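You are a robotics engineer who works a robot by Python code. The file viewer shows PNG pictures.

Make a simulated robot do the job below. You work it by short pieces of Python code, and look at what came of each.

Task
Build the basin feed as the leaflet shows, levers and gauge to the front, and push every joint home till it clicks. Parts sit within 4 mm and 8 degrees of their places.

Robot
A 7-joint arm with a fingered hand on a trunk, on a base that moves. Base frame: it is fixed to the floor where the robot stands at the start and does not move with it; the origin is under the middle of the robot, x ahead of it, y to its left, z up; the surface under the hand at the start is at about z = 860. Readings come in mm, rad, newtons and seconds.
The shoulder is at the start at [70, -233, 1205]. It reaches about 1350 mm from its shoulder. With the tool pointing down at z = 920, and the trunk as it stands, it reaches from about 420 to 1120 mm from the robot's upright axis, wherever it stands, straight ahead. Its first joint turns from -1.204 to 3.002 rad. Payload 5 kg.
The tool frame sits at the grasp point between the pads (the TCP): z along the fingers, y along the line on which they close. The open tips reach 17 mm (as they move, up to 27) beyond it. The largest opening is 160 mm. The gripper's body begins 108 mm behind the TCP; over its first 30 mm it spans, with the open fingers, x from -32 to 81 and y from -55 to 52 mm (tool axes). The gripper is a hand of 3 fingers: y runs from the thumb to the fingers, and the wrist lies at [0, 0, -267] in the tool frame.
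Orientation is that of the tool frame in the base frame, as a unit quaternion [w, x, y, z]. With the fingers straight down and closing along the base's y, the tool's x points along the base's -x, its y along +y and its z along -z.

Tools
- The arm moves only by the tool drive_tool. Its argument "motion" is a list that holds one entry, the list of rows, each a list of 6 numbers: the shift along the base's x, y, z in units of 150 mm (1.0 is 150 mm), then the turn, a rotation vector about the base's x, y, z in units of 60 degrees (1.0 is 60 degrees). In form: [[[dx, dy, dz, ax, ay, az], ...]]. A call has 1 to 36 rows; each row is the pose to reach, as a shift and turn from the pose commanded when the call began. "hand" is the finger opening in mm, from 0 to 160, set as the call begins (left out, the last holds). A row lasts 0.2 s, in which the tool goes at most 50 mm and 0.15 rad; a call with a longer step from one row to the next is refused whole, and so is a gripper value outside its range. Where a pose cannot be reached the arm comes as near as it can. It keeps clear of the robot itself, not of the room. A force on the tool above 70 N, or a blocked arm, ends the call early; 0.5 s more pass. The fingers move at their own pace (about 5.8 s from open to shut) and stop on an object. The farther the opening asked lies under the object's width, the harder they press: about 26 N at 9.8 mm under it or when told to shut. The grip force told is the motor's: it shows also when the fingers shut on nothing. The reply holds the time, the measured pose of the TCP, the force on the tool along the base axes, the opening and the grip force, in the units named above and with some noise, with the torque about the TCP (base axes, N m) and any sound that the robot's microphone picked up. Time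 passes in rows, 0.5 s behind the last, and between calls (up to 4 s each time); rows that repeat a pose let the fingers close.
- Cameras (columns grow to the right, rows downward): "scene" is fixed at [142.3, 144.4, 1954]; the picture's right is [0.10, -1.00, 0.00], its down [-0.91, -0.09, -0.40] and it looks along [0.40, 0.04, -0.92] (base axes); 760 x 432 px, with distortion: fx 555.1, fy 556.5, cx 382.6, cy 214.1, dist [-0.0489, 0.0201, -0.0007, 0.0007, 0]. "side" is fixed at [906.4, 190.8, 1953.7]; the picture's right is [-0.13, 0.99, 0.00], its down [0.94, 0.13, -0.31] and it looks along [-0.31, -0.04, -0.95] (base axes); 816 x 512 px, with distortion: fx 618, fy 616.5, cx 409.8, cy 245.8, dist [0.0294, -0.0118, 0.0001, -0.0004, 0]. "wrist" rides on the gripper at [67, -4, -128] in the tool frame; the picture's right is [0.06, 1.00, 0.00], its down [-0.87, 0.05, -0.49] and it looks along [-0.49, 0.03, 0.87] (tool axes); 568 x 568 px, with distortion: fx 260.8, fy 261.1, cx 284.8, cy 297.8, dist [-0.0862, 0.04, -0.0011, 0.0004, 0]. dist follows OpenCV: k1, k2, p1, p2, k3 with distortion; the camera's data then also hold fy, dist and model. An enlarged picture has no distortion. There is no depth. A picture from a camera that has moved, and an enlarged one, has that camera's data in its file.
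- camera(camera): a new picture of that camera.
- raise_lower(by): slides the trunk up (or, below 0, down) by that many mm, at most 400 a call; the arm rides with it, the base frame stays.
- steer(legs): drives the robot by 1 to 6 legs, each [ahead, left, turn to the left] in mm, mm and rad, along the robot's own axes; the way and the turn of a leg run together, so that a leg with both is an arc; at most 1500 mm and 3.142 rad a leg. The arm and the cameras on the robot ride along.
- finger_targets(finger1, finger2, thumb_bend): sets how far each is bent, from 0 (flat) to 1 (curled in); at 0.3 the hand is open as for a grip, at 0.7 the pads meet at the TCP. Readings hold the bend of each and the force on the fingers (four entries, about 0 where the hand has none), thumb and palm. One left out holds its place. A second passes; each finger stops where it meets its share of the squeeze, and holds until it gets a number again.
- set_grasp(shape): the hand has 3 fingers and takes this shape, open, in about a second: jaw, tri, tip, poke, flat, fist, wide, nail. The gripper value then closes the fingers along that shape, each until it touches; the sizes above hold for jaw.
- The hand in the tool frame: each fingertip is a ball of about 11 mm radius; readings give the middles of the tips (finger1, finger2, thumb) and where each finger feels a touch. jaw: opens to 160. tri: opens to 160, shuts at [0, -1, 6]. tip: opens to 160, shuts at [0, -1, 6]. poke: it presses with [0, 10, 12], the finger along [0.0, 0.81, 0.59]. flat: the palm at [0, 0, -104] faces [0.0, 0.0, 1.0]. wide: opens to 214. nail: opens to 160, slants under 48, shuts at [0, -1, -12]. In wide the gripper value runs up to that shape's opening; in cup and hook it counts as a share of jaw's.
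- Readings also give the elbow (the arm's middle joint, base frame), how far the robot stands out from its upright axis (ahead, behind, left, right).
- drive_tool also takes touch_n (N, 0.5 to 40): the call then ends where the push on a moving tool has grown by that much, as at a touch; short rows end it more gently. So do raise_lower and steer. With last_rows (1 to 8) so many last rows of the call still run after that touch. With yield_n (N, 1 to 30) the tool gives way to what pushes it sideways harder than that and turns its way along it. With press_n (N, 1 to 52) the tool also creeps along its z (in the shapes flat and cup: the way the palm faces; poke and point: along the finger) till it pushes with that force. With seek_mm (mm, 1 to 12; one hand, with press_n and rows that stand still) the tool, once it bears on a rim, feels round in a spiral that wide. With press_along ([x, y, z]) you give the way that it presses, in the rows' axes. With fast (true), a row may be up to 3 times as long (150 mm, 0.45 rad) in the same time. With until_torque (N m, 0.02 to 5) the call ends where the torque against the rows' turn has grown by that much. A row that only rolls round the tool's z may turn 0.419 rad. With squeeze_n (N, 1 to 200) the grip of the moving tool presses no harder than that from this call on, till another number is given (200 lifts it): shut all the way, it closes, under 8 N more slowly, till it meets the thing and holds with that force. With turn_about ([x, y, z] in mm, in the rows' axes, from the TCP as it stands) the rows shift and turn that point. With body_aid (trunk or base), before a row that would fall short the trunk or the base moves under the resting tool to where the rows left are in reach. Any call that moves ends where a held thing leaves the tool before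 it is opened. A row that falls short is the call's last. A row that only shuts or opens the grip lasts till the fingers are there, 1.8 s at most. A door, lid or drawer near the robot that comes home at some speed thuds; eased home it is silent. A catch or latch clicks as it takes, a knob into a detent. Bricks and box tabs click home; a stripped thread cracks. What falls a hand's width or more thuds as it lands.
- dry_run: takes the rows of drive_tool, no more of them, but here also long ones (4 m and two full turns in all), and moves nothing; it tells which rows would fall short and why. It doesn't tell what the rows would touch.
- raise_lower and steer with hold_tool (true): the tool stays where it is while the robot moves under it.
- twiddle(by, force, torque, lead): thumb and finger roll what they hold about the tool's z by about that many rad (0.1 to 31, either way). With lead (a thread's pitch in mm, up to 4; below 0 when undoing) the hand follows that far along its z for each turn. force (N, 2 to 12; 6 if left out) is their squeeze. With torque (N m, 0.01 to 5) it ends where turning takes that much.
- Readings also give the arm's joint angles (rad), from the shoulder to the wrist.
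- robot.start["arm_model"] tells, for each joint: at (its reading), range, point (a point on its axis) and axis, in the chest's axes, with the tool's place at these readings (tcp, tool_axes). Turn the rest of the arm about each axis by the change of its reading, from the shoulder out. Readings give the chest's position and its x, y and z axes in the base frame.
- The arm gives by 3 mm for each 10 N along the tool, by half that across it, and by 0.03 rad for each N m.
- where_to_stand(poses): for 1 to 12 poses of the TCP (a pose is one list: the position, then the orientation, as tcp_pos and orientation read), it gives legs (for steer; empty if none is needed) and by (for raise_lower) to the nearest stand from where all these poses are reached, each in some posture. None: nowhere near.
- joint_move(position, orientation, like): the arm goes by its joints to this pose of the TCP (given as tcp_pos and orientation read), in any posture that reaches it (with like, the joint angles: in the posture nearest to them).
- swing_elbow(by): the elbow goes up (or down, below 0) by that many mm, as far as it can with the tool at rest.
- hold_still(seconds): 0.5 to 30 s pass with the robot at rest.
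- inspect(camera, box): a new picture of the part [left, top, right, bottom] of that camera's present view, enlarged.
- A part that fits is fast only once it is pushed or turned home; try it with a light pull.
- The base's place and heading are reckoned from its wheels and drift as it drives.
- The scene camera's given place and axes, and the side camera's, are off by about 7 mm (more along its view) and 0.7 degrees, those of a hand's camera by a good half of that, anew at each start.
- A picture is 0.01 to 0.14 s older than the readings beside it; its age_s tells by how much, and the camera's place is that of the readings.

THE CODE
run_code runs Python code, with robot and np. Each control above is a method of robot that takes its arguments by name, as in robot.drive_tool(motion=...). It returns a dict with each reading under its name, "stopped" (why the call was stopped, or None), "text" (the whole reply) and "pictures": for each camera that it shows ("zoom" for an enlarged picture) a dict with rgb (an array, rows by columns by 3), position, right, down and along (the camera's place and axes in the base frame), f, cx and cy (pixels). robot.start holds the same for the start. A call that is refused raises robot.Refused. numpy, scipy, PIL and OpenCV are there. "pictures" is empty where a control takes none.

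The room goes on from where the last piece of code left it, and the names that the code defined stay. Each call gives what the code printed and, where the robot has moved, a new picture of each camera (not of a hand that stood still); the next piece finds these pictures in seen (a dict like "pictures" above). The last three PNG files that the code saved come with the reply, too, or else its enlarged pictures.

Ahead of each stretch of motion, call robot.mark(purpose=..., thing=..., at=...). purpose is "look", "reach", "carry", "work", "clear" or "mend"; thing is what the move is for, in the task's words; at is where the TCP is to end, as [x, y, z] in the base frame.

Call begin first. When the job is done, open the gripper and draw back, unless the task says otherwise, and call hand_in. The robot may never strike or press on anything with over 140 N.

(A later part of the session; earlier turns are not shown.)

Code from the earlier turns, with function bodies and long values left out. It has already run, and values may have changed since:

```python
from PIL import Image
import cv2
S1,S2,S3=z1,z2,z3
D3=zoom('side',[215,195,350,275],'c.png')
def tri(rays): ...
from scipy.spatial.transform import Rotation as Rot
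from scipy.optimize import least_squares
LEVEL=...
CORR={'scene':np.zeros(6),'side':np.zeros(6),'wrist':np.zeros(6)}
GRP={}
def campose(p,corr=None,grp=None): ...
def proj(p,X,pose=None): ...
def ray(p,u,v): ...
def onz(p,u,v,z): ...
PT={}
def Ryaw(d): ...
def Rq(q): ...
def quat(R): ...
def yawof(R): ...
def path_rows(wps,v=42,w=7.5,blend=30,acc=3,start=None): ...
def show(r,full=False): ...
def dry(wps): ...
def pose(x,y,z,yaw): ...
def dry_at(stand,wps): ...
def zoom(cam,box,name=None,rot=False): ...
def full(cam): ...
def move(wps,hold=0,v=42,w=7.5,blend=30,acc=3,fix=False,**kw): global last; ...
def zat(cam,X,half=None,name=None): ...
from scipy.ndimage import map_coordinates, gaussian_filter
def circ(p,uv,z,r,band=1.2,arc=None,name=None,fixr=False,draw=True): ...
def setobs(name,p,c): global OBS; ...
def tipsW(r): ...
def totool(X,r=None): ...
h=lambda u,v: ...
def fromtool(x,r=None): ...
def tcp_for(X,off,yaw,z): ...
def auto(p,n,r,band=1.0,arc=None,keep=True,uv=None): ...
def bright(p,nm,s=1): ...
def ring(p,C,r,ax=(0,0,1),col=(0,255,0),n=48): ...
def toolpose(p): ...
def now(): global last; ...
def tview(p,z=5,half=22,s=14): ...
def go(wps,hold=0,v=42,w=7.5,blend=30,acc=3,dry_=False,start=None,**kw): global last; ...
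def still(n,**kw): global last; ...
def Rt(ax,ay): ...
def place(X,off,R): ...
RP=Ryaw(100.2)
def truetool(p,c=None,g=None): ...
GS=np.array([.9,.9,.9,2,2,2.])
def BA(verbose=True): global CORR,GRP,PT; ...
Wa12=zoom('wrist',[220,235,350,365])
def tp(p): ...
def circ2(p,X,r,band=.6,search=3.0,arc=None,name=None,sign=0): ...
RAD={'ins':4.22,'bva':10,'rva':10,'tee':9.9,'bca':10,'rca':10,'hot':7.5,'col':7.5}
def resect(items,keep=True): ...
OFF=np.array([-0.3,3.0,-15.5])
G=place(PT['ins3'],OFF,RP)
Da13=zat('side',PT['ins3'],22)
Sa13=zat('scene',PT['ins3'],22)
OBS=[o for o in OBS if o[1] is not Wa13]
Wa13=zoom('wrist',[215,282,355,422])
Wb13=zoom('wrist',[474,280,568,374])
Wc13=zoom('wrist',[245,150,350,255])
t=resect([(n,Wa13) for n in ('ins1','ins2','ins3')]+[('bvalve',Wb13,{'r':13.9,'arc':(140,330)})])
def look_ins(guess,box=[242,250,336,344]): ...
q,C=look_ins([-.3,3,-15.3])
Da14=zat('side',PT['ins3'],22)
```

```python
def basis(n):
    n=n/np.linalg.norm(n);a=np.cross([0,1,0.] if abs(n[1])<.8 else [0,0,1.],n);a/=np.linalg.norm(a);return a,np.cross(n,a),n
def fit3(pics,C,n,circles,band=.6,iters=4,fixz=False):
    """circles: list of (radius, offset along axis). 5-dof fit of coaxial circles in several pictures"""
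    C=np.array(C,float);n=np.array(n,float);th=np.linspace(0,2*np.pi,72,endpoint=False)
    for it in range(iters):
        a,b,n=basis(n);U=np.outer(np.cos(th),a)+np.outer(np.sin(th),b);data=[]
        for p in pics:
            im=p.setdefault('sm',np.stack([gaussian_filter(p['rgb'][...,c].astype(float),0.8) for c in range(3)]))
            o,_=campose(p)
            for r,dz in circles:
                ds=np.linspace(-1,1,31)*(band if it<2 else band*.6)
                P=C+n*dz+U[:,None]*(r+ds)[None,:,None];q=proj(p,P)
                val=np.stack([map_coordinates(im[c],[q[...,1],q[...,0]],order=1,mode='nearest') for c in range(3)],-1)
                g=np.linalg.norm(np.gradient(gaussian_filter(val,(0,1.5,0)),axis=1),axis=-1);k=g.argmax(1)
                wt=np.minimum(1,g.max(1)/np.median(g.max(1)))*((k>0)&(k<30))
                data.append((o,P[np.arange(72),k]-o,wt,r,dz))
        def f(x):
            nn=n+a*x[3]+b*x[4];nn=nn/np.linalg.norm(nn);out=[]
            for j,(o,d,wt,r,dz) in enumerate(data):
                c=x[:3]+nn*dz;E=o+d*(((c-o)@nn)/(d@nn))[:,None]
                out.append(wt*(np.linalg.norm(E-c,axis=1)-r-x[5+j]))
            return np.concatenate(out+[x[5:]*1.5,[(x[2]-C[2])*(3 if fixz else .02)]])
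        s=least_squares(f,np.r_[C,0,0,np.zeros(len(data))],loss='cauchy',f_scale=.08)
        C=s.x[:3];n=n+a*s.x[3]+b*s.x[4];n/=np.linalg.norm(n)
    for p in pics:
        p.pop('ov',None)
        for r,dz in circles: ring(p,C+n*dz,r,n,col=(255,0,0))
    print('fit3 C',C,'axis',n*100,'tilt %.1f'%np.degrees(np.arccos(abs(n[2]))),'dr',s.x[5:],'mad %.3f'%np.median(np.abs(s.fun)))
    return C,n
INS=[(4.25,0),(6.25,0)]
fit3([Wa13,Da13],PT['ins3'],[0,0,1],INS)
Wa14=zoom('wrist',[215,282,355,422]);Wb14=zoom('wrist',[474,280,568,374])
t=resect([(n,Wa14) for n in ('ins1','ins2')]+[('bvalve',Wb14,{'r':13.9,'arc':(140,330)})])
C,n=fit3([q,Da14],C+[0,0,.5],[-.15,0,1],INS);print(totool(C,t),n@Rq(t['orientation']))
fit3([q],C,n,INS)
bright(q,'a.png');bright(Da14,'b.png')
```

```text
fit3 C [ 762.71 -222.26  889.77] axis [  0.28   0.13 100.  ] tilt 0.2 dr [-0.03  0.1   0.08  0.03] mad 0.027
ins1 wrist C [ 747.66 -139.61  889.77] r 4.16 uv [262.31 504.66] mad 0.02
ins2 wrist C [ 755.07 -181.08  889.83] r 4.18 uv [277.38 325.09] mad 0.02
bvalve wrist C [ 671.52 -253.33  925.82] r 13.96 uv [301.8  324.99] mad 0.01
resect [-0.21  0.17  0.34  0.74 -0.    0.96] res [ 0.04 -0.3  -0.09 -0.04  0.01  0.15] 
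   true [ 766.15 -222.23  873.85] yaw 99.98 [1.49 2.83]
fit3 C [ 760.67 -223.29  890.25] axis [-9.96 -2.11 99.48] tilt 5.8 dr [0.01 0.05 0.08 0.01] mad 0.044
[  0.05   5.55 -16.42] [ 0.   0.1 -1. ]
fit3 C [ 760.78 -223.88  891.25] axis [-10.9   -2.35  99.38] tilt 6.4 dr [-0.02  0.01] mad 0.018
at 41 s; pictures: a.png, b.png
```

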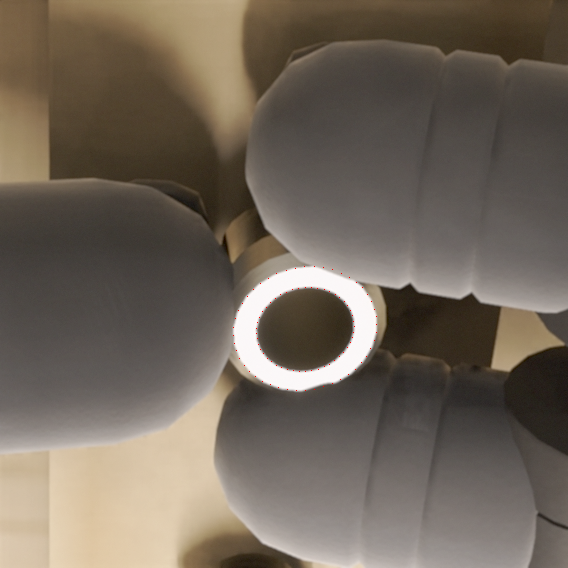

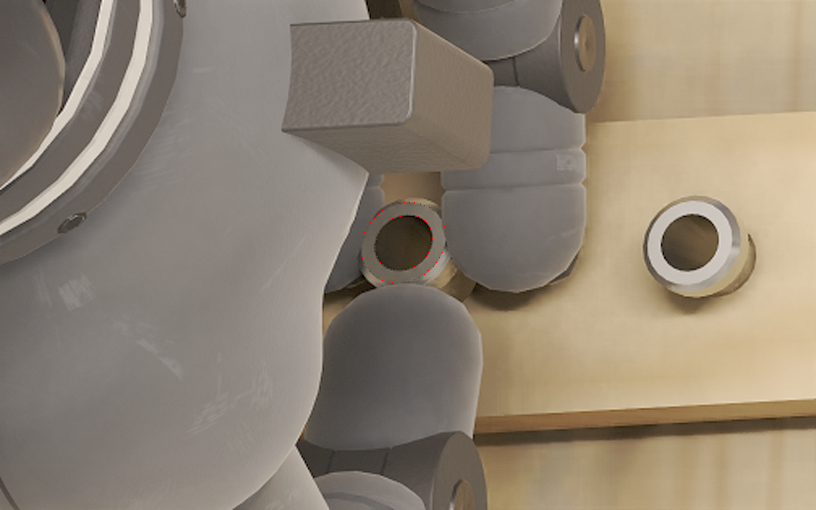

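```python
robot.mark(purpose='carry',thing='pipe insert for the hot stub',at=[561,-41,925])
R_=Rq(t['orientation'])
go([(t['tcp_pos']+[0.5,0,11],R_)],v=4,acc=2,start=t)
def held_ins(off,ax,box=[242,250,336,344],cams=('side',)):
    p=zoom('wrist',box);t=tp(p);R=Rq(t['orientation'])
    C,_,_=circ2(p,fromtool(off,t),4.25,.5)
    pics=[p]+[zat(c,C-[0,0,12],22) for c in cams]
    C,n=fit3([p],C,R@np.array(ax),INS,fixz=True)
    print('   in tool',totool(C,t),n@R*100);return pics,C,n,t
pics,C,n,t=held_ins([0.05,5.55,-16.4],[0,.1,-1]);bright(pics[0],'a.png');bright(pics[1],'b.png')
```

```text
5 rows; aim [ 766.65 -222.23  884.85]
t 43.0 tcp [765.0, -223.3, 883.7] yaw 100.55 tilt [ 2.06 -6.91] F [-0.7, 0.1, 0.0] T [-0.02, 0.0, 0.01] w 0.9 g 6.7 stop None
    finger forces: [3.2, 3.5, 0.0, 0.0, 3.8, 0.0] | fingertips: [[14.8, 9.4, -12.8], [-15.8, 9.0, -12.7], [0.0, -11.3, -14.1]] | touch: [[6.5, 7.4, -13.4], [-7.4, 5.9, -13.0], [0.2, -2.0, -12.9]] | joint angles: [2.168, 1.021, -2.349, 1.74, -1.272, 0.241, -0.941] | joints allow a turn about the tool's z of: [4.014, -2.094]
   now [ 765.52 -222.17  884.21] yaw 100.55 [ 3.49 -5.21]
   err [-1.13  0.06 -0.64] [-8.06 -1.99 10.03]
None wrist C [ 759.82 -223.27  900.6 ] r 4.23 uv [306.85 328.8 ] mad 0.10
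fit3 C [ 759.8  -223.26  900.6 ] axis [-11.01  -2.07  99.37] tilt 6.4 dr [0.01 0.05] mad 0.013
   in tool [  0.12   5.78 -16.4 ] [  0.6   10.96 -99.4 ]
at 43 s; pictures: scene, wrist, side, a.png, b.png
```

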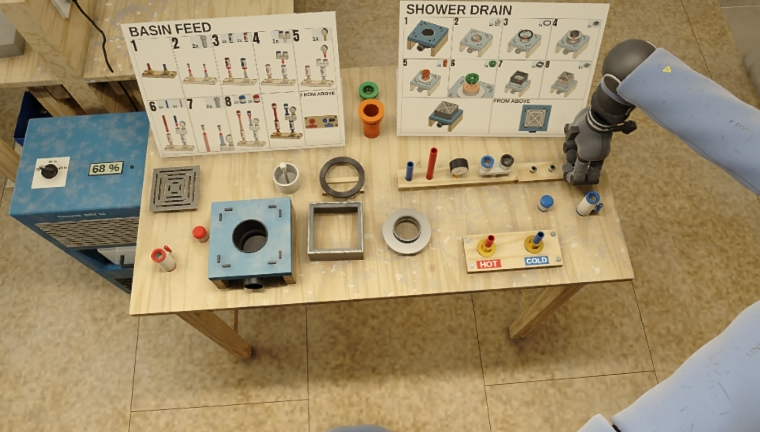

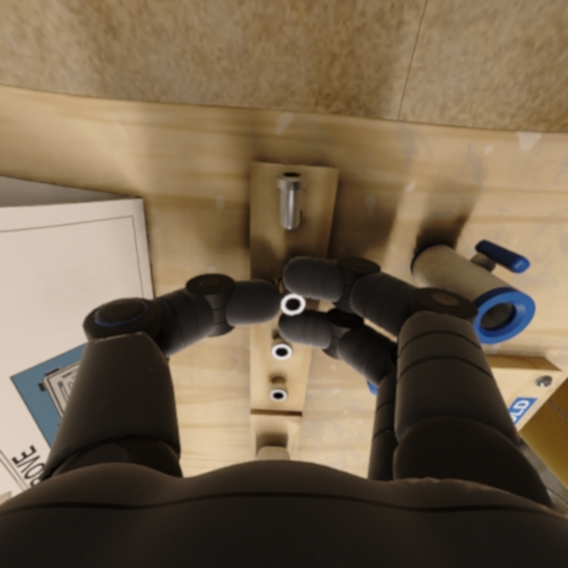

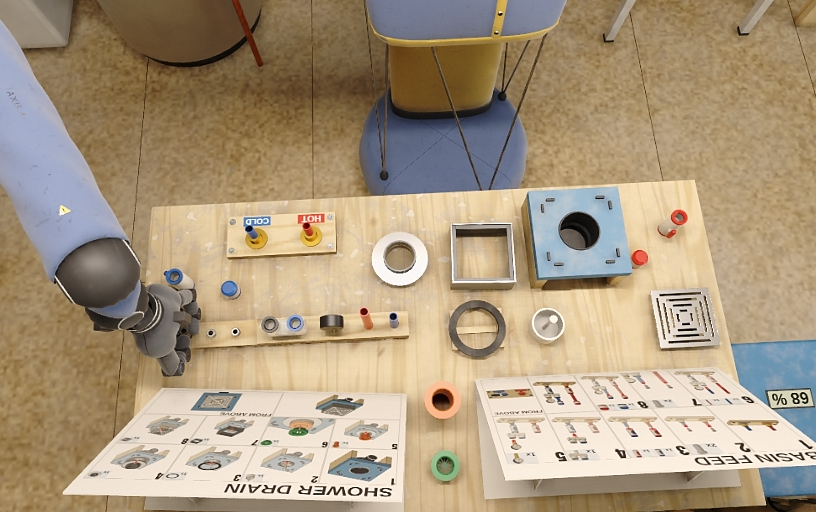

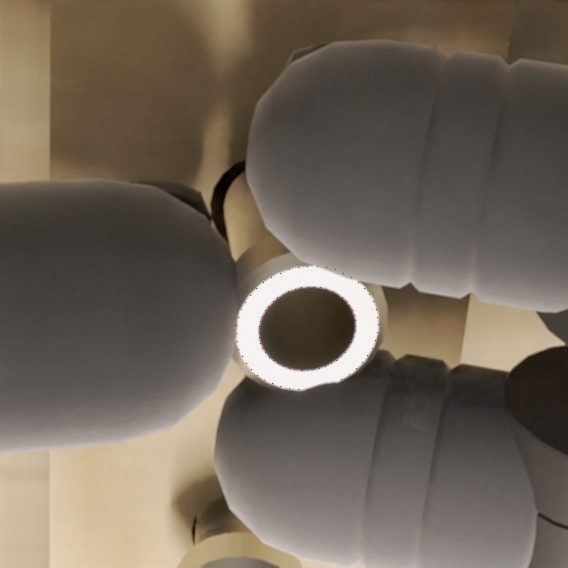

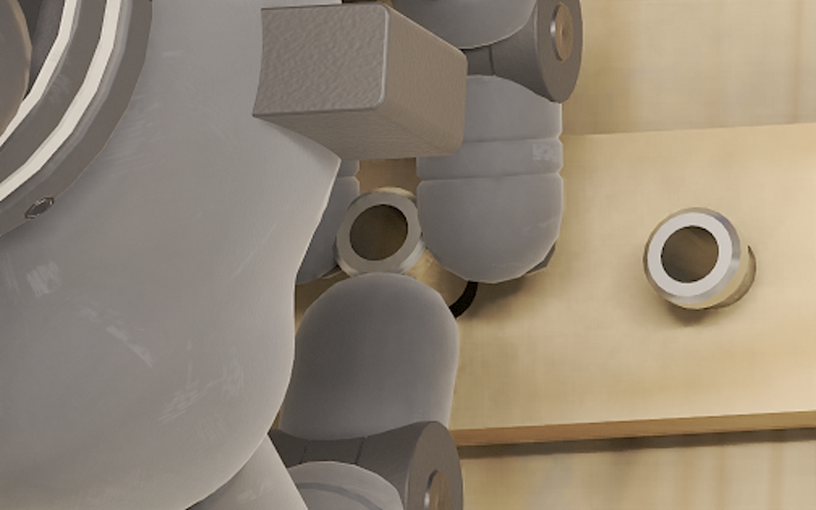

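```python
def upright(yaw,ax):
    """tool orientation at about this yaw that makes the tool-frame axis ax point up"""
    R=Ryaw(yaw);a=R@(np.array(ax)/np.linalg.norm(ax));c=np.cross(a,[0,0,1.])
    return Rot.from_rotvec(c/max(np.linalg.norm(c),1e-9)*np.arccos(np.clip(a[2],-1,1))).as_matrix()@R
hoff=totool(C,t);hax=n@Rq(t['orientation'])
RU=upright(100.2,hax)
G=place(PT['hot']+[0,0,28+8],hoff,RU)
p=t['tcp_pos']
go([(p+[-1,0,30],Rq(t['orientation'])),(np.r_[p[:2]+[-15,15],958],RU),(G[0]+[0,0,2],RU),G],v=10.5,blend=30,start=t)
pics,C,n,t=held_ins(hoff,hax,cams=('side','scene'));bright(pics[0],'a.png');bright(pics[1],'b.png');bright(pics[2],'c.png')
```

```text
34 rows; aim [559.83 -41.12 954.3 ]
t 50.3 tcp [560.1, -41.7, 957.3] yaw 100.08 tilt [-110.29  -19.65] F [0.0, 0.5, 0.2] T [-0.01, -0.04, 0.01] w 0.9 g 7.3 stop None
    finger forces: [3.4, 3.4, 0.1, 0.0, 3.8, 0.0] | fingertips: [[14.8, 9.4, -12.8], [-15.8, 9.0, -12.7], [0.0, -11.3, -14.1]] | touch: [[7.7, 6.3, -13.1], [-7.2, 6.1, -12.9], [-0.8, -2.2, -12.8]] | joint angles: [2.267, 0.93, -2.199, 2.244, -1.333, 0.38, -0.356] | joints allow a turn about the tool's z of: [3.316, -2.618]
   now [560.56 -41.5  956.55] yaw 100.04 [-110.15  -19.  ]
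   err [ 0.73 -0.38  2.25] [ 5.96  3.31 -3.11]
None wrist C [556.74 -42.29 973.5 ] r 4.27 uv [306.9  328.98] mad 0.01
fit3 C [556.73 -42.28 973.5 ] axis [  0.34  -0.62 100.  ] tilt 0.4 dr [0.01 0.05] mad 0.013
   in tool [  0.1    5.77 -16.41] [  0.62  10.95 -99.4 ]
at 50 s; pictures: scene, wrist, side, a.png, b.png, c.png
```

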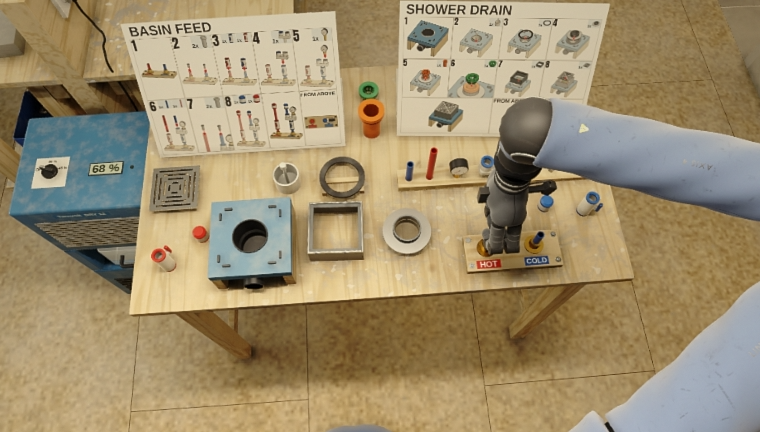

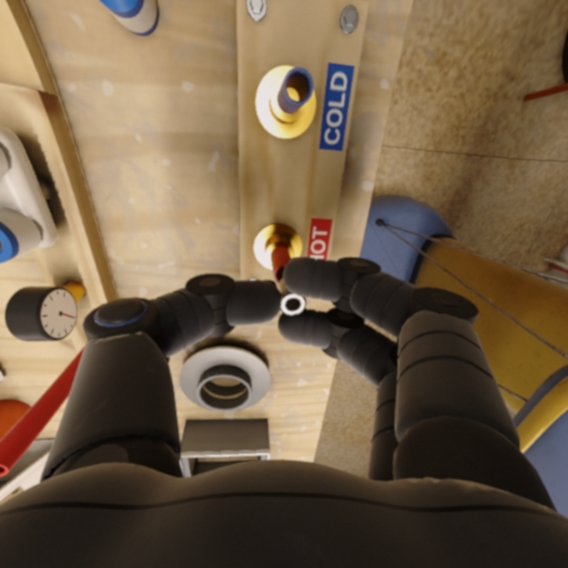

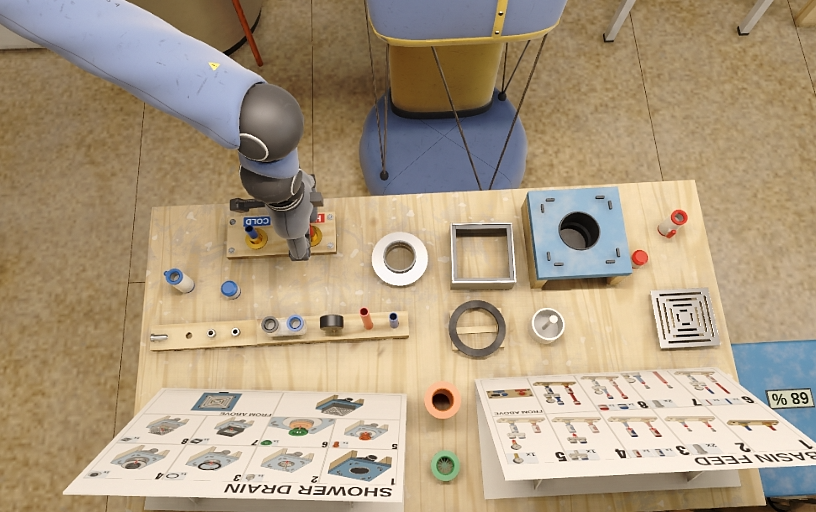

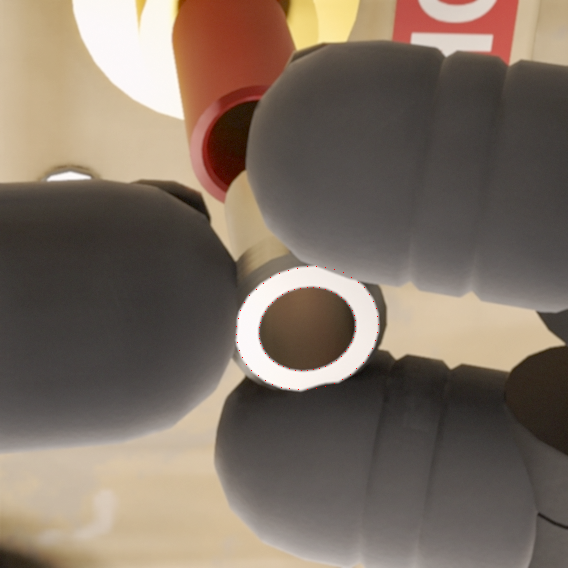

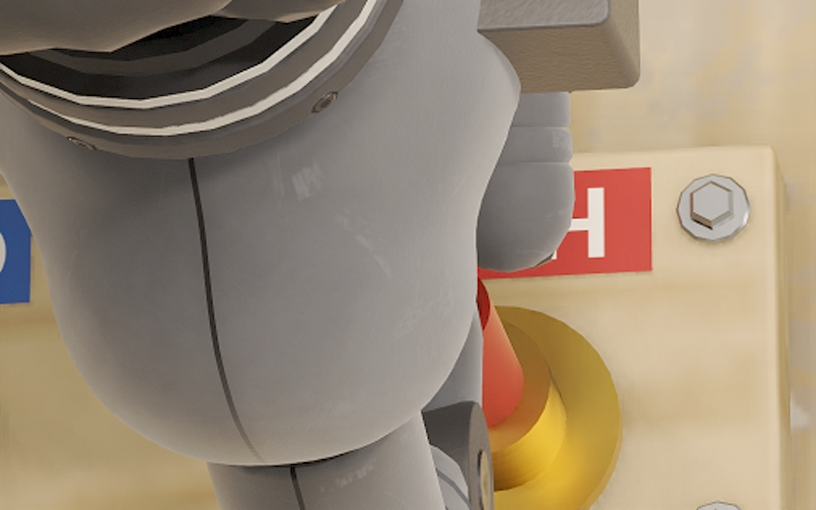

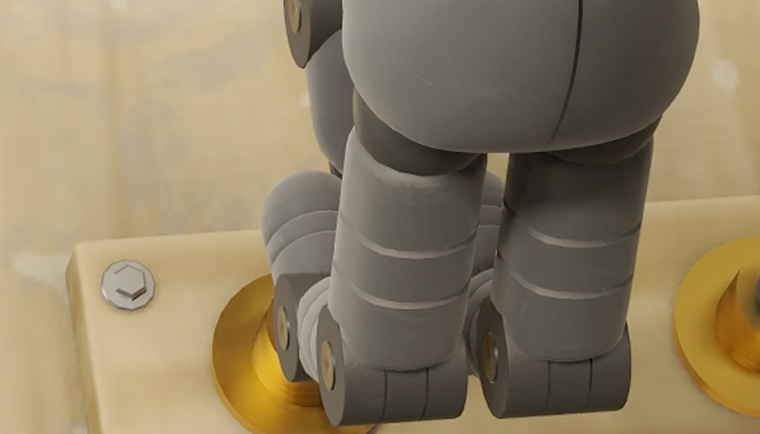

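```python
def corner(p,uv,win=7):
    im=p['rgb'].astype(np.float32);g=(im[...,1]).copy()
    c=np.array([[uv]],np.float32)
    for w_ in (win*2,win): c=cv2.cornerSubPix(g,c,(w_,w_),(1,1),(3,50,.01))
    return c[0,0].astype(float)
lab={'Lc_fl':((446,272),(336,194)),'Lc_fr':((583,264),(171,203)),'Lc_nr':((593,310),(173,149)),'Lc_nl':((455,320),(336,140)),
     'Lh_fl':((168,291),(663,178)),'Lh_fr':((306,282),(499,186)),'Lh_nr':((314,330),(499,132)),'Lh_nl':((175,340),(662,124))}
for k,(a,b) in lab.items():
    ca,cb=corner(S3,a,4),corner(D3,b,3 if k=='Lc_fr' else 4);print(k,ca-a,cb-b);setobs(k,S3,ca);setobs(k,D3,cb)
    PT[k]=tri([ray(S3,*ca),ray(D3,*cb)])[0]
LEVEL.append(list(lab))
setobs('cold',S3,circ2(S3,PT['cold'],7.5,.5,1,arc=(-110,50),name='cold')[2]);setobs('cold',D3,circ2(D3,PT['cold'],7.5,.5,1,name='cold')[2])
setobs('hot',S3,circ2(S3,PT['hot'],7.5,.5,1,arc=(-110,50),name='hot')[2]);OBS=[o for o in OBS if not(o[0]=='hot' and o[1] is D3)]
Wa16=zoom('wrist',[255,50,365,160]);Wb16=zoom('wrist',[245,205,339,299]);Wc16=zoom('wrist',[0,265,94,359])
it=[('cold',Wa16,{'arc':(170,370)}),('hot',Wb16,{'arc':(-80,50)})]+[(k,Wa16,{'uv':corner(Wa16,proj(Wa16,PT[k]))}) for k in lab if k[1]=='c']+[(k,Wb16,{'uv':corner(Wb16,proj(Wb16,PT[k]))}) for k in ('Lh_fr','Lh_nr')]
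t=resect(it)
BA(['hot','cold','ins1','ins2']+list(lab))
Image.fromarray(np.hstack([Wa16['ov'],Wb16['ov'],Wc16['rgb']])).save('a.png')
pics,C,n,t=held_ins(hoff,hax,cams=());print(C-n*28-PT['hot'],circ2(pics[0],PT['hot'],7.5,.5,1,arc=(-80,50))[0])
ring(pics[0],C-n*24.5,5.15,n);ring(pics[0],C-n*5,7,n);bright(pics[0],'b.png',2)
```

```text
Lc_fl [-0.82  0.48] [-1.35  0.54]
Lc_fr [ 0.45 -1.3 ] [-0.51 -0.33]
Lc_nr [ 0.48 -0.1 ] [-0.53 -0.96]
Lc_nl [-0.63  0.16] [-0.31 -0.62]
Lh_fl [-0.85  0.85] [-0.54 -0.26]
Lh_fr [0.02 0.1 ] [-0.43  0.07]
Lh_nr [ 0.36 -0.4 ] [-0.06 -0.37]
Lh_nl [-0.41 -0.26] [-0.37 -0.78]
cold scene C [ 573.42 -140.23  935.25] r 7.42 uv [543.08 141.16] mad 0.05
cold side C [ 573.46 -140.28  935.25] r 7.56 uv [204.49 215.77] mad 0.05
hot scene C [555.8  -41.67 935.24] r 7.44 uv [254.89 160.94] mad 0.04
cold wrist C [ 574.5  -140.08  935.25] r 7.47 uv [224.23 188.57] mad 0.01
hot wrist C [555.84 -40.78 935.24] r 7.29 uv [246.81 432.51] mad 0.08
resect [-0.3  -0.01  0.06  0.52  4.62  5.88] res [-0.03  0.58 -3.89 -7.91  0.15  0.31 -0.09 -0.39 -0.35 -0.89  1.02  0.52  1.06  0.65  0.11  0.39] 
   true [560.15 -41.65 956.49] yaw 99.88 [-116.69  -21.12]
rms 0.44526062254764237 {'scene': array([ 1.59,  3.88, -3.61, -0.97,  7.66, -6.12]), 'side': array([-4.11, -4.24,  1.06,  0.94,  0.95, 10.69]), 'wrist': array([ 1.34, -0.32, -6.67, -1.19, -2.7 , -5.77])}
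  big rackc scene None [ 0.53 -2.26]
{0: array([-4.04,  2.02,  1.31,  3.55, -3.67,  2.67]), 1: array([ 0.12,  0.14,  0.07,  2.78, -0.77, -3.04]), 2: array([ 0.66, -0.27,  0.2 , -1.67, -1.27, -0.47]), 4: array([-0.12,  0.07, -0.31, -1.43, -0.59, -0.8 ]), 7: array([ 0.02,  0.08, -1.11,  0.22,  1.43, -1.69]), 8: array([ 0.18,  0.08,  0.28,  0.57, -0.12,  0.42]), 9: array([-0.57,  0.41, -0.19, -0.57, -0.61,  0.21]), 13: array([ 0.61, -0.98, -0.53, -0.85,  0.03,  0.29]), 14: array([-0.25, -0.03,  0.2 ,  0.14, -0.15, -0.21]), 15: array([-0.1 ,  0.17,  0.21,  0.27, -0.05,  0.14]), 17: array([-0.2 , -0.48,  0.64,  0.61,  1.88,  6.5 ])}
Lc_fl [ 543.64 -120.37  878.34]
Lc_fr [ 552.19 -169.41  878.37]
Lc_nl [ 526.03 -123.45  878.35]
Lc_nr [ 534.62 -172.46  878.38]
Lh_fl [526.11 -21.83 878.36]
Lh_fr [535.06 -71.16 878.31]
Lh_nl [508.53 -25.01 878.36]
Lh_nr [517.43 -74.22 878.33]
cold [ 573.79 -140.21  935.4 ]
hot [556.01 -41.6  935.48]
ins1 [ 748.07 -139.94  890.03]
ins2 [ 755.38 -181.21  890.07]
None wrist C [556.78 -42.53 972.68] r 4.27 uv [306.93 328.97] mad 0.01
fit3 C [556.78 -42.52 972.69] axis [ 0.92 -0.42 99.99] tilt 0.6 dr [0.01 0.05] mad 0.012
   in tool [  0.19   5.65 -16.42] [  0.67  10.82 -99.41]
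None wrist C [555.23 -40.93 935.48] r 8.17 uv [269.68 165.86] mad 0.09
[ 0.52 -0.8   9.21] [555.23 -40.93 935.48]
at 50 s; pictures: a.png, b.png
```

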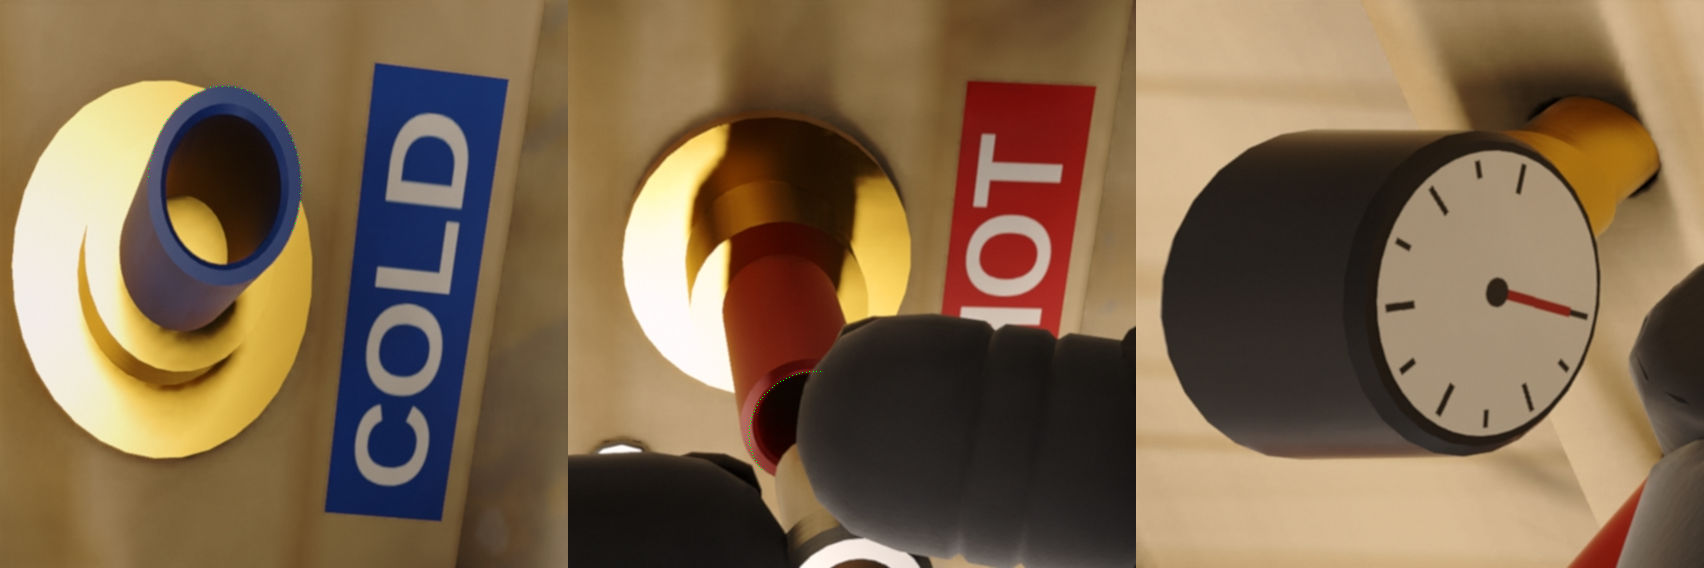

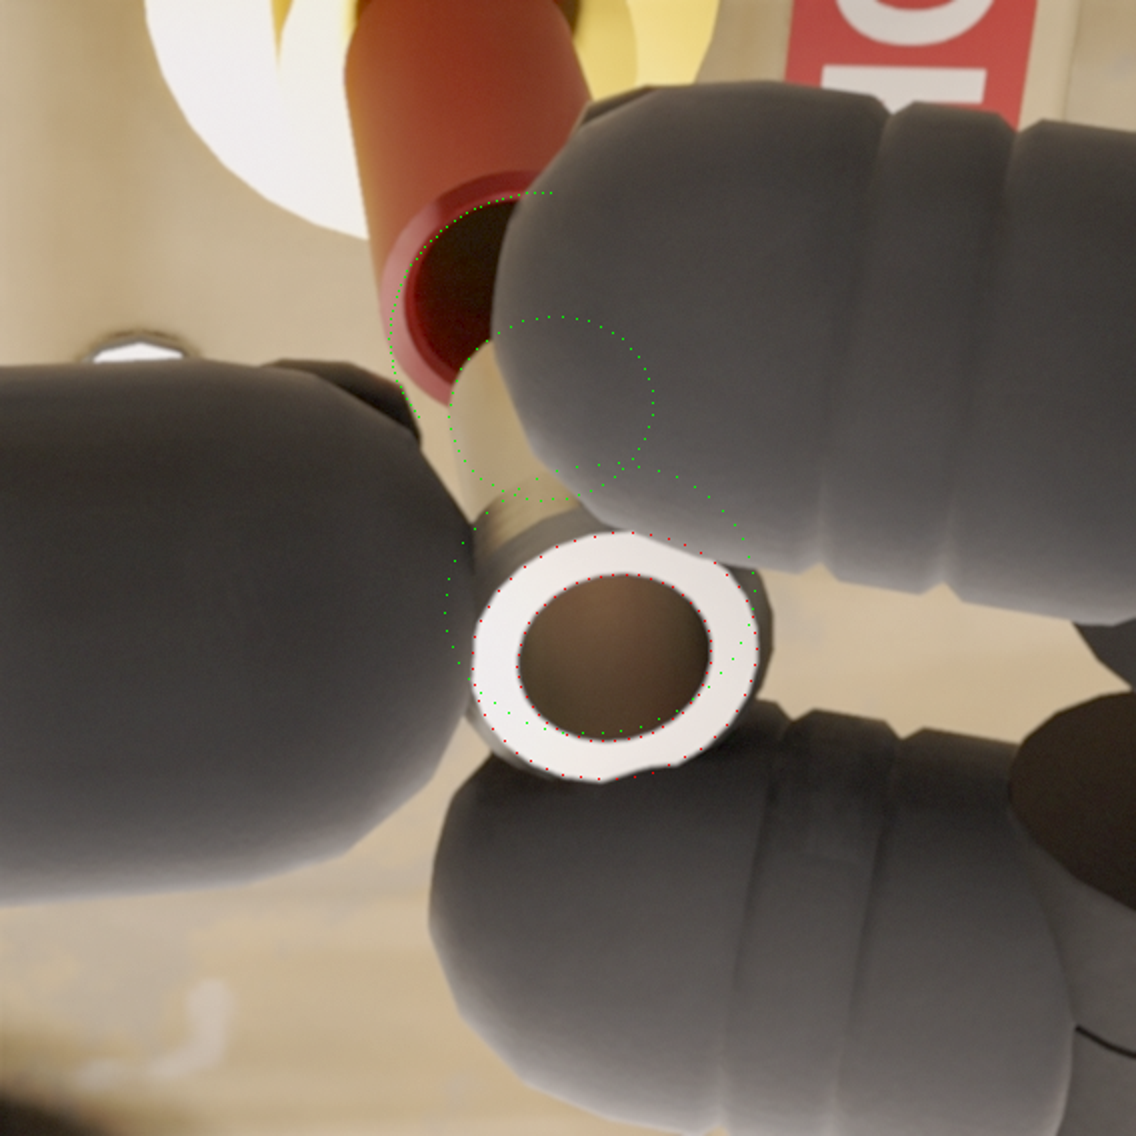

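```python
OBS=[o for o in OBS if not(o[0]=='hot' and o[1] is Wb16)]
BA(['hot','cold','ins1','ins2'])
circ(Wa16,PT['cold'],PT['cold'][2]-.5,5.6,.4)
pics,C,n,t=held_ins(hoff,hax,cams=());print(C-n*28-PT['hot'])
ring(pics[0],PT['hot'],7.5);ring(pics[0],PT['hot']-[0,0,.5],5.6);ring(pics[0],C-n*24.5,5.15,n);bright(pics[0],'b.png',2)
```

```text
rms 0.40719136787742016 {'scene': array([ 2.52,  3.62, -3.56, -1.22,  6.9 , -6.2 ]), 'side': array([-4.63, -1.56,  1.13,  3.32,  1.35, 10.66]), 'wrist': array([ 1.43, -0.16, -6.58, -0.37, -3.04, -6.11])}
  big rackc scene None [ 0.58 -2.13]
{0: array([-4.16,  2.05,  1.58,  3.37, -3.37,  3.02]), 1: array([ 0.03,  0.15,  0.33,  2.57, -0.51, -2.75]), 2: array([ 0.64, -0.36,  0.36, -1.78, -1.06, -0.14]), 4: array([-0.16, -0.03, -0.2 , -1.48, -0.38, -0.52]), 7: array([ 0.04,  0.09, -0.99,  0.31,  1.35, -1.42]), 8: array([ 0.2 ,  0.04,  0.4 ,  0.46, -0.06,  0.52]), 9: array([-0.63,  0.38, -0.13, -0.51, -0.65,  0.52]), 13: array([ 0.55, -1.07, -0.44, -0.99, -0.03,  0.56]), 14: array([-0.34, -0.1 ,  0.25,  0.24, -0.14,  0.05]), 15: array([-0.18,  0.11,  0.26,  0.42, -0.08,  0.34]), 17: array([ 0.42,  0.25, -0.15,  0.71,  1.29,  1.34])}
cold [ 573.7  -140.26  935.04]
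hot [556.18 -41.81 935.04]
ins1 [ 748.09 -139.91  889.83]
ins2 [ 755.41 -181.16  889.88]
None wrist C [ 573.71 -140.21  934.54] r 5.67 uv [223.09 190.42] mad 0.02
None wrist C [556.25 -42.39 973.77] r 4.27 uv [306.93 328.99] mad 0.01
fit3 C [556.25 -42.38 973.77] axis [  0.53  -0.47 100.  ] tilt 0.4 dr [0.01 0.05] mad 0.015
   in tool [  0.14   5.71 -16.41] [  0.6   10.91 -99.4 ]
[-0.09 -0.44 10.73]
at 50 s; pictures: b.png
```

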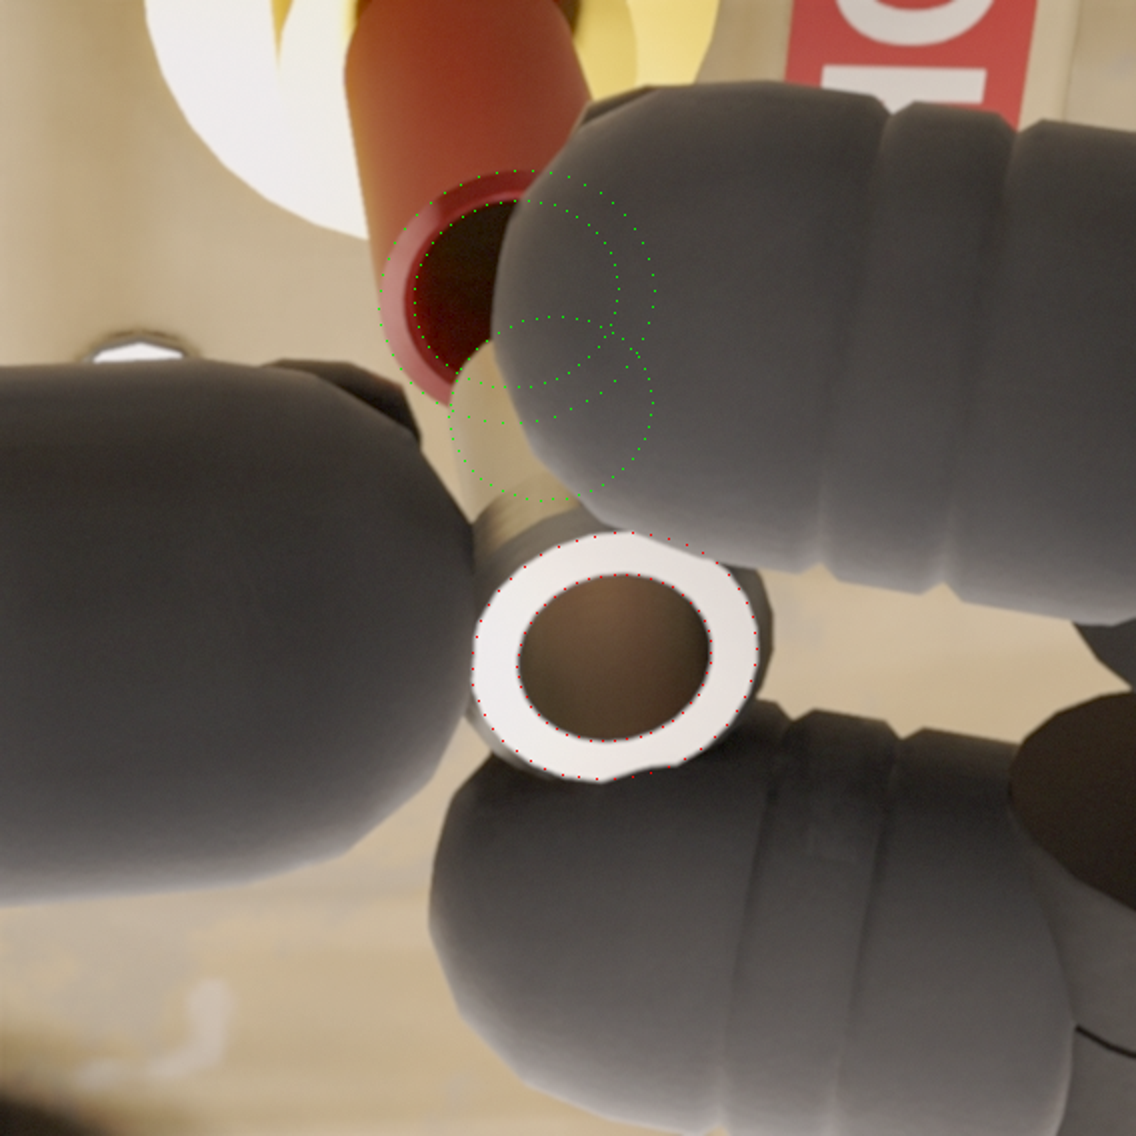

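```python
hoff=totool(C,t);R_=Rq(t['orientation']);hax=n@R_
nose=hoff-hax*28
G1=place(PT['hot']+[0,0,3],nose,R_);G2=place(PT['hot']+[0,0,5],hoff,R_)
robot.mark(purpose='carry',thing='pipe insert into the hot stub',at=list(G2[0]))
go([G1,G2],v=3,acc=2,blend=3,start=t,touch_n=3)
pics,C,n,t=held_ins(hoff,hax,cams=());print(C-PT['hot']);bright(pics[0],'a.png')
```

```text
13 rows; aim [559.91 -41.02 923.09]
t 53.0 tcp [559.3, -40.9, 931.7] yaw 99.99 tilt [-110.23  -19.56] F [0.1, 0.4, 0.2] T [0.0, 0.03, 0.02] w 1.2 g 6.8 stop stopped in row 11: the force on the tool changed by as much as was asked; the commanded pose now lies on the row's line, as far along as the tool got
    finger forces: [3.7, 3.9, 0.1, 0.0, 4.1, 0.0] | fingertips: [[14.8, 9.4, -12.8], [-15.8, 9.0, -12.7], [0.5, -11.3, -15.2]] | touch: [[7.1, 7.5, -12.7], [-6.9, 7.2, -12.3], [0.2, -1.9, -12.4]] | joint angles: [2.222, 0.932, -2.201, 2.246, -1.316, 0.337, -0.349] | joints allow a turn about the tool's z of: [3.316, -2.618] | stopped in row 11: the force on the tool changed by as much as was asked; the commanded pose now lies on the row's line, as far along as the tool got
   now [560.24 -40.6  932.5 ] yaw 99.98 [-109.25  -17.59]
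   err [0.34 0.42 9.41] [ 2.46 -2.48 -0.66]
None wrist C [556.07 -41.37 949.45] r 4.25 uv [311.2  330.33] mad 0.02
fit3 C [556.07 -41.36 949.45] axis [-1.35 -0.07 99.99] tilt 0.8 dr [0.01 0.06] mad 0.013
   in tool [  0.     6.09 -16.37] [ -0.32  12.4  -99.23]
[-0.11  0.44 14.4 ]
at 53 s; pictures: scene, wrist, side, a.png
```

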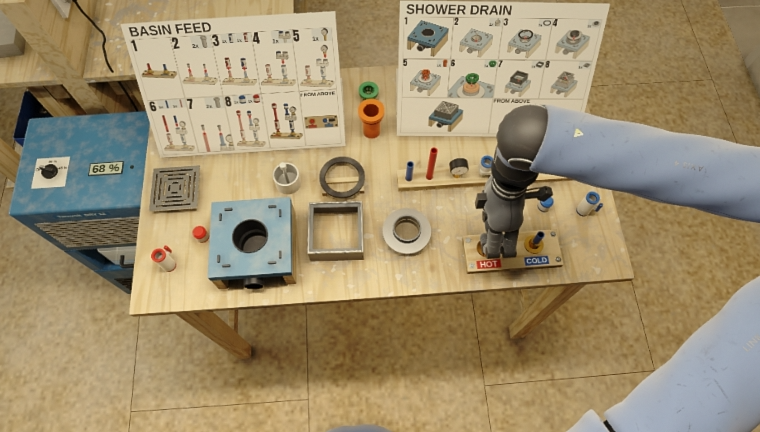

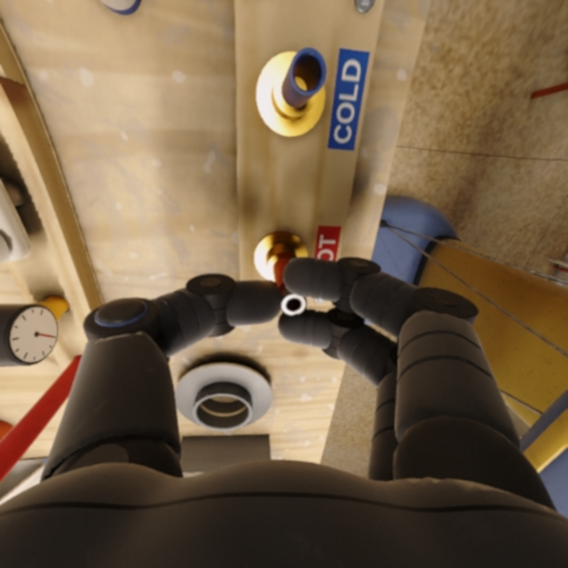

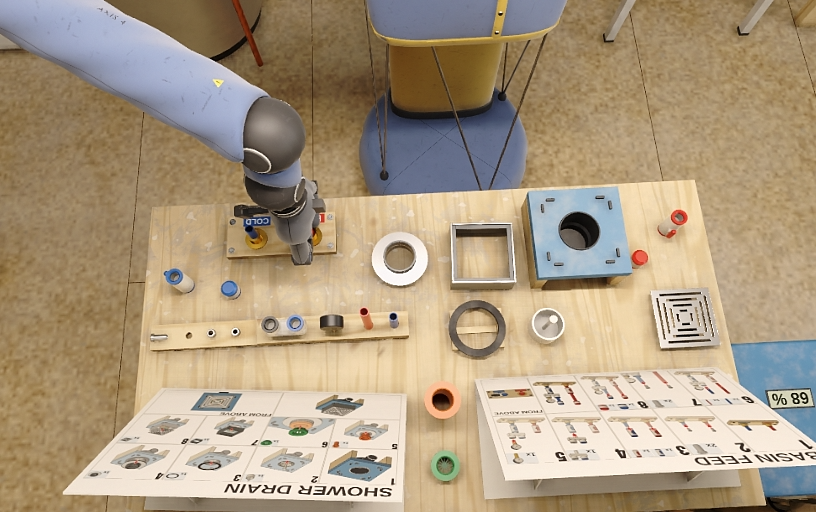

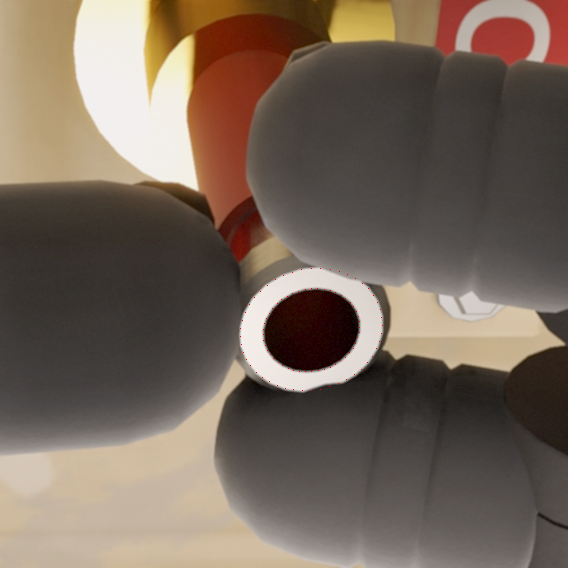

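```python
robot.mark(purpose='clear',thing='pipe insert in the hot stub',at=list(t['tcp_pos']))
still(2,hand=17)
Wa17=zoom('wrist',[242,235,336,329]);bright(Wa17,'a.png')
Wb17=zoom('wrist',[265,40,385,160]);Wc17=zoom('wrist',[280,190,374,284])
def labs(p,ks): return [(k,p,{'uv':corner(p,proj(p,PT[k]))}) for k in ks]
LC=['Lc_fl','Lc_fr','Lc_nl','Lc_nr']
t=resect([('cold',Wb17,{'arc':(170,370)})]+labs(Wb17,LC)+labs(Wc17,['Lh_fr','Lh_nr']),keep=False)
print([proj(Wa17,PT['hot']+[0,0,z]) for z in (5,10,14)])
```

```text
t 54.1 tcp [559.4, -40.9, 931.3] yaw 99.99 tilt [-110.23  -19.56] F [0.1, -0.2, -0.4] T [0.01, -0.01, 0.02] w 17.7 g 0.1 stop None
    mean force: [0.17, -0.2, 0.42] | finger forces: [0.1, 0.0, 0.1, 0.0, 0.0, 0.0] | fingertips: [[15.0, 20.5, -12.4], [-15.1, 20.1, -11.9], [-0.1, -21.5, -13.4]] | joint angles: [2.222, 0.932, -2.203, 2.246, -1.316, 0.337, -0.351] | joints allow a turn about the tool's z of: [3.316, -2.618]
   now [560.32 -40.61 932.  ] yaw 100.00 [-109.29  -17.66]
cold wrist C [ 573.86 -139.53  935.04] r 7.51 uv [206.81 150.1 ] mad 0.01
resect [ 0.08 -0.49 -0.34  0.33  1.86  1.2 ] res [-0.7  -0.09  0.42 -0.    0.18  0.11  0.44 -0.03  0.16  0.14  0.07 -0.07 -0.27 -0.08] 
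   true [560.12 -41.32 932.07] yaw 99.99 [-111.35  -18.5 ]
[array([295.11, 372.95]), array([302.2 , 400.43]), array([308.19, 423.65])]
at 54 s; pictures: scene, wrist, side, a.png
```

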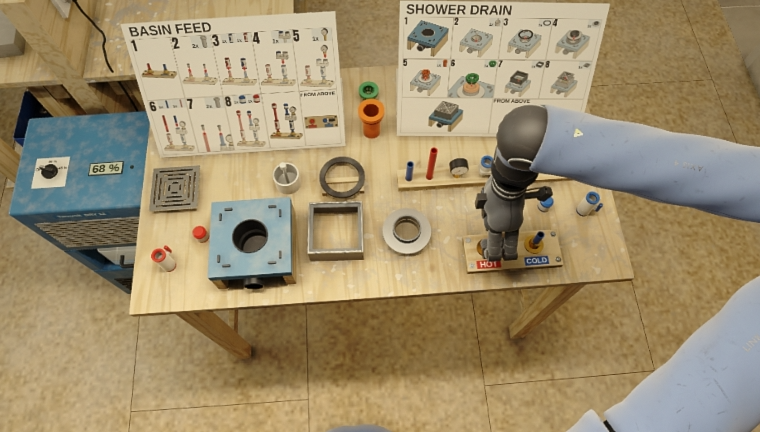

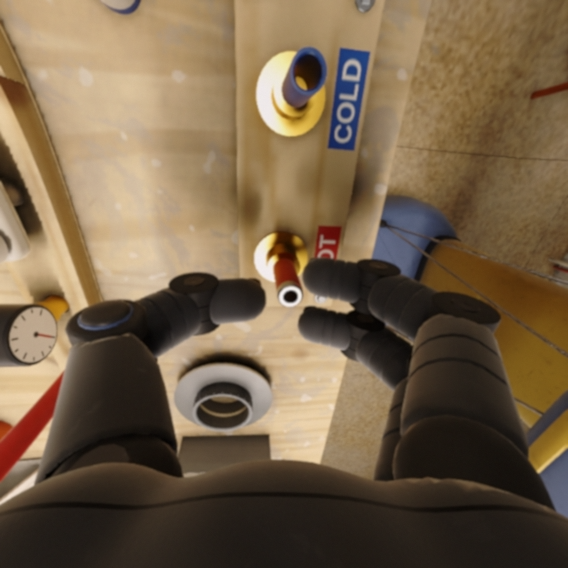

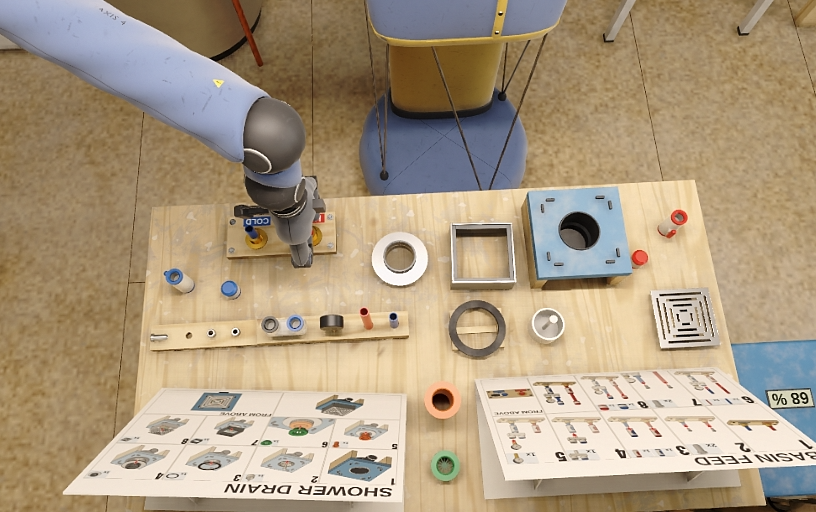

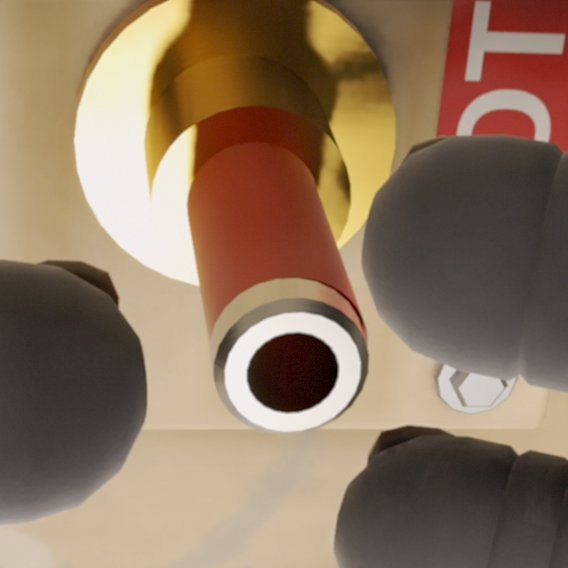

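```python
OFF=np.array([0,5.2,-15.8])
G=place(PT['ins2'],OFF,RP)
robot.mark(purpose='reach',thing='pipe insert for the cold stub',at=list(G[0]))
go([(t['tcp_pos']+[0,0,35],Rq(t['orientation'])),(np.r_[G[0][:2],965],RP),(G[0]+[0,0,18],RP)],v=36,blend=25,start=t)
def rack_resect(names,extra=True):
    p=zat('wrist',np.mean([PT[n] for n in names],0),75)
    it=[(n,p) for n in names]
    ps=[p]
    if extra:
        for n in extra if extra is not True else ('bvalve',):
            q=zat('wrist',PT[n],50);it.append((n,q,{'r':13.95} if 'valve' in n else {}));ps.append(q)
    t=resect(it,keep=False);Image.fromarray(np.hstack([q['ov'] for q in ps])).save('a.png');return t
t=rack_resect(['ins1','ins2']);print(totool(PT['ins2'],t))
```

```text
12 rows; aim [ 760.53 -180.24  892.08]
t 56.9 tcp [760.6, -179.1, 889.6] yaw 99.82 tilt [2.82 0.24] F [0.2, -0.2, -0.2] T [-0.02, 0.01, 0.0] w 17.6 g 0.0 stop None
    finger forces: [0.0, 0.0, 0.0, 0.0, 0.0, 0.0] | fingertips: [[15.0, 20.5, -12.4], [-15.1, 18.6, -11.7], [0.0, -20.6, -13.0]] | joint angles: [2.155, 0.983, -2.32, 1.784, -1.265, 0.243, -0.846] | joints allow a turn about the tool's z of: [3.84, -2.094]
   now [ 759.46 -178.98  889.83] yaw 99.86 [ 2.37 -2.03]
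   err [-1.07  1.26 -2.24] [-2.02 -2.38 -5.98]
ins1 wrist C [ 748.1  -140.77  889.83] r 4.10 uv [275.56 376.86] mad 0.02
ins2 wrist C [ 755.31 -181.67  889.88] r 4.15 uv [293.07 166.6 ] mad 0.02
bvalve wrist C [ 672.71 -252.83  925.78] r 13.82 uv [473.77 286.26] mad 0.01
resect [-0.23  0.34 -0.95 -0.65  0.07 -0.66] res [ 0.    0.19 -0.07  0.15  0.01 -0.11] 
   true [ 759.69 -179.    890.87] yaw 99.89 [ 2.47 -1.34]
[1.39 4.59 0.99]
at 57 s; pictures: scene, wrist, side, a.png
```

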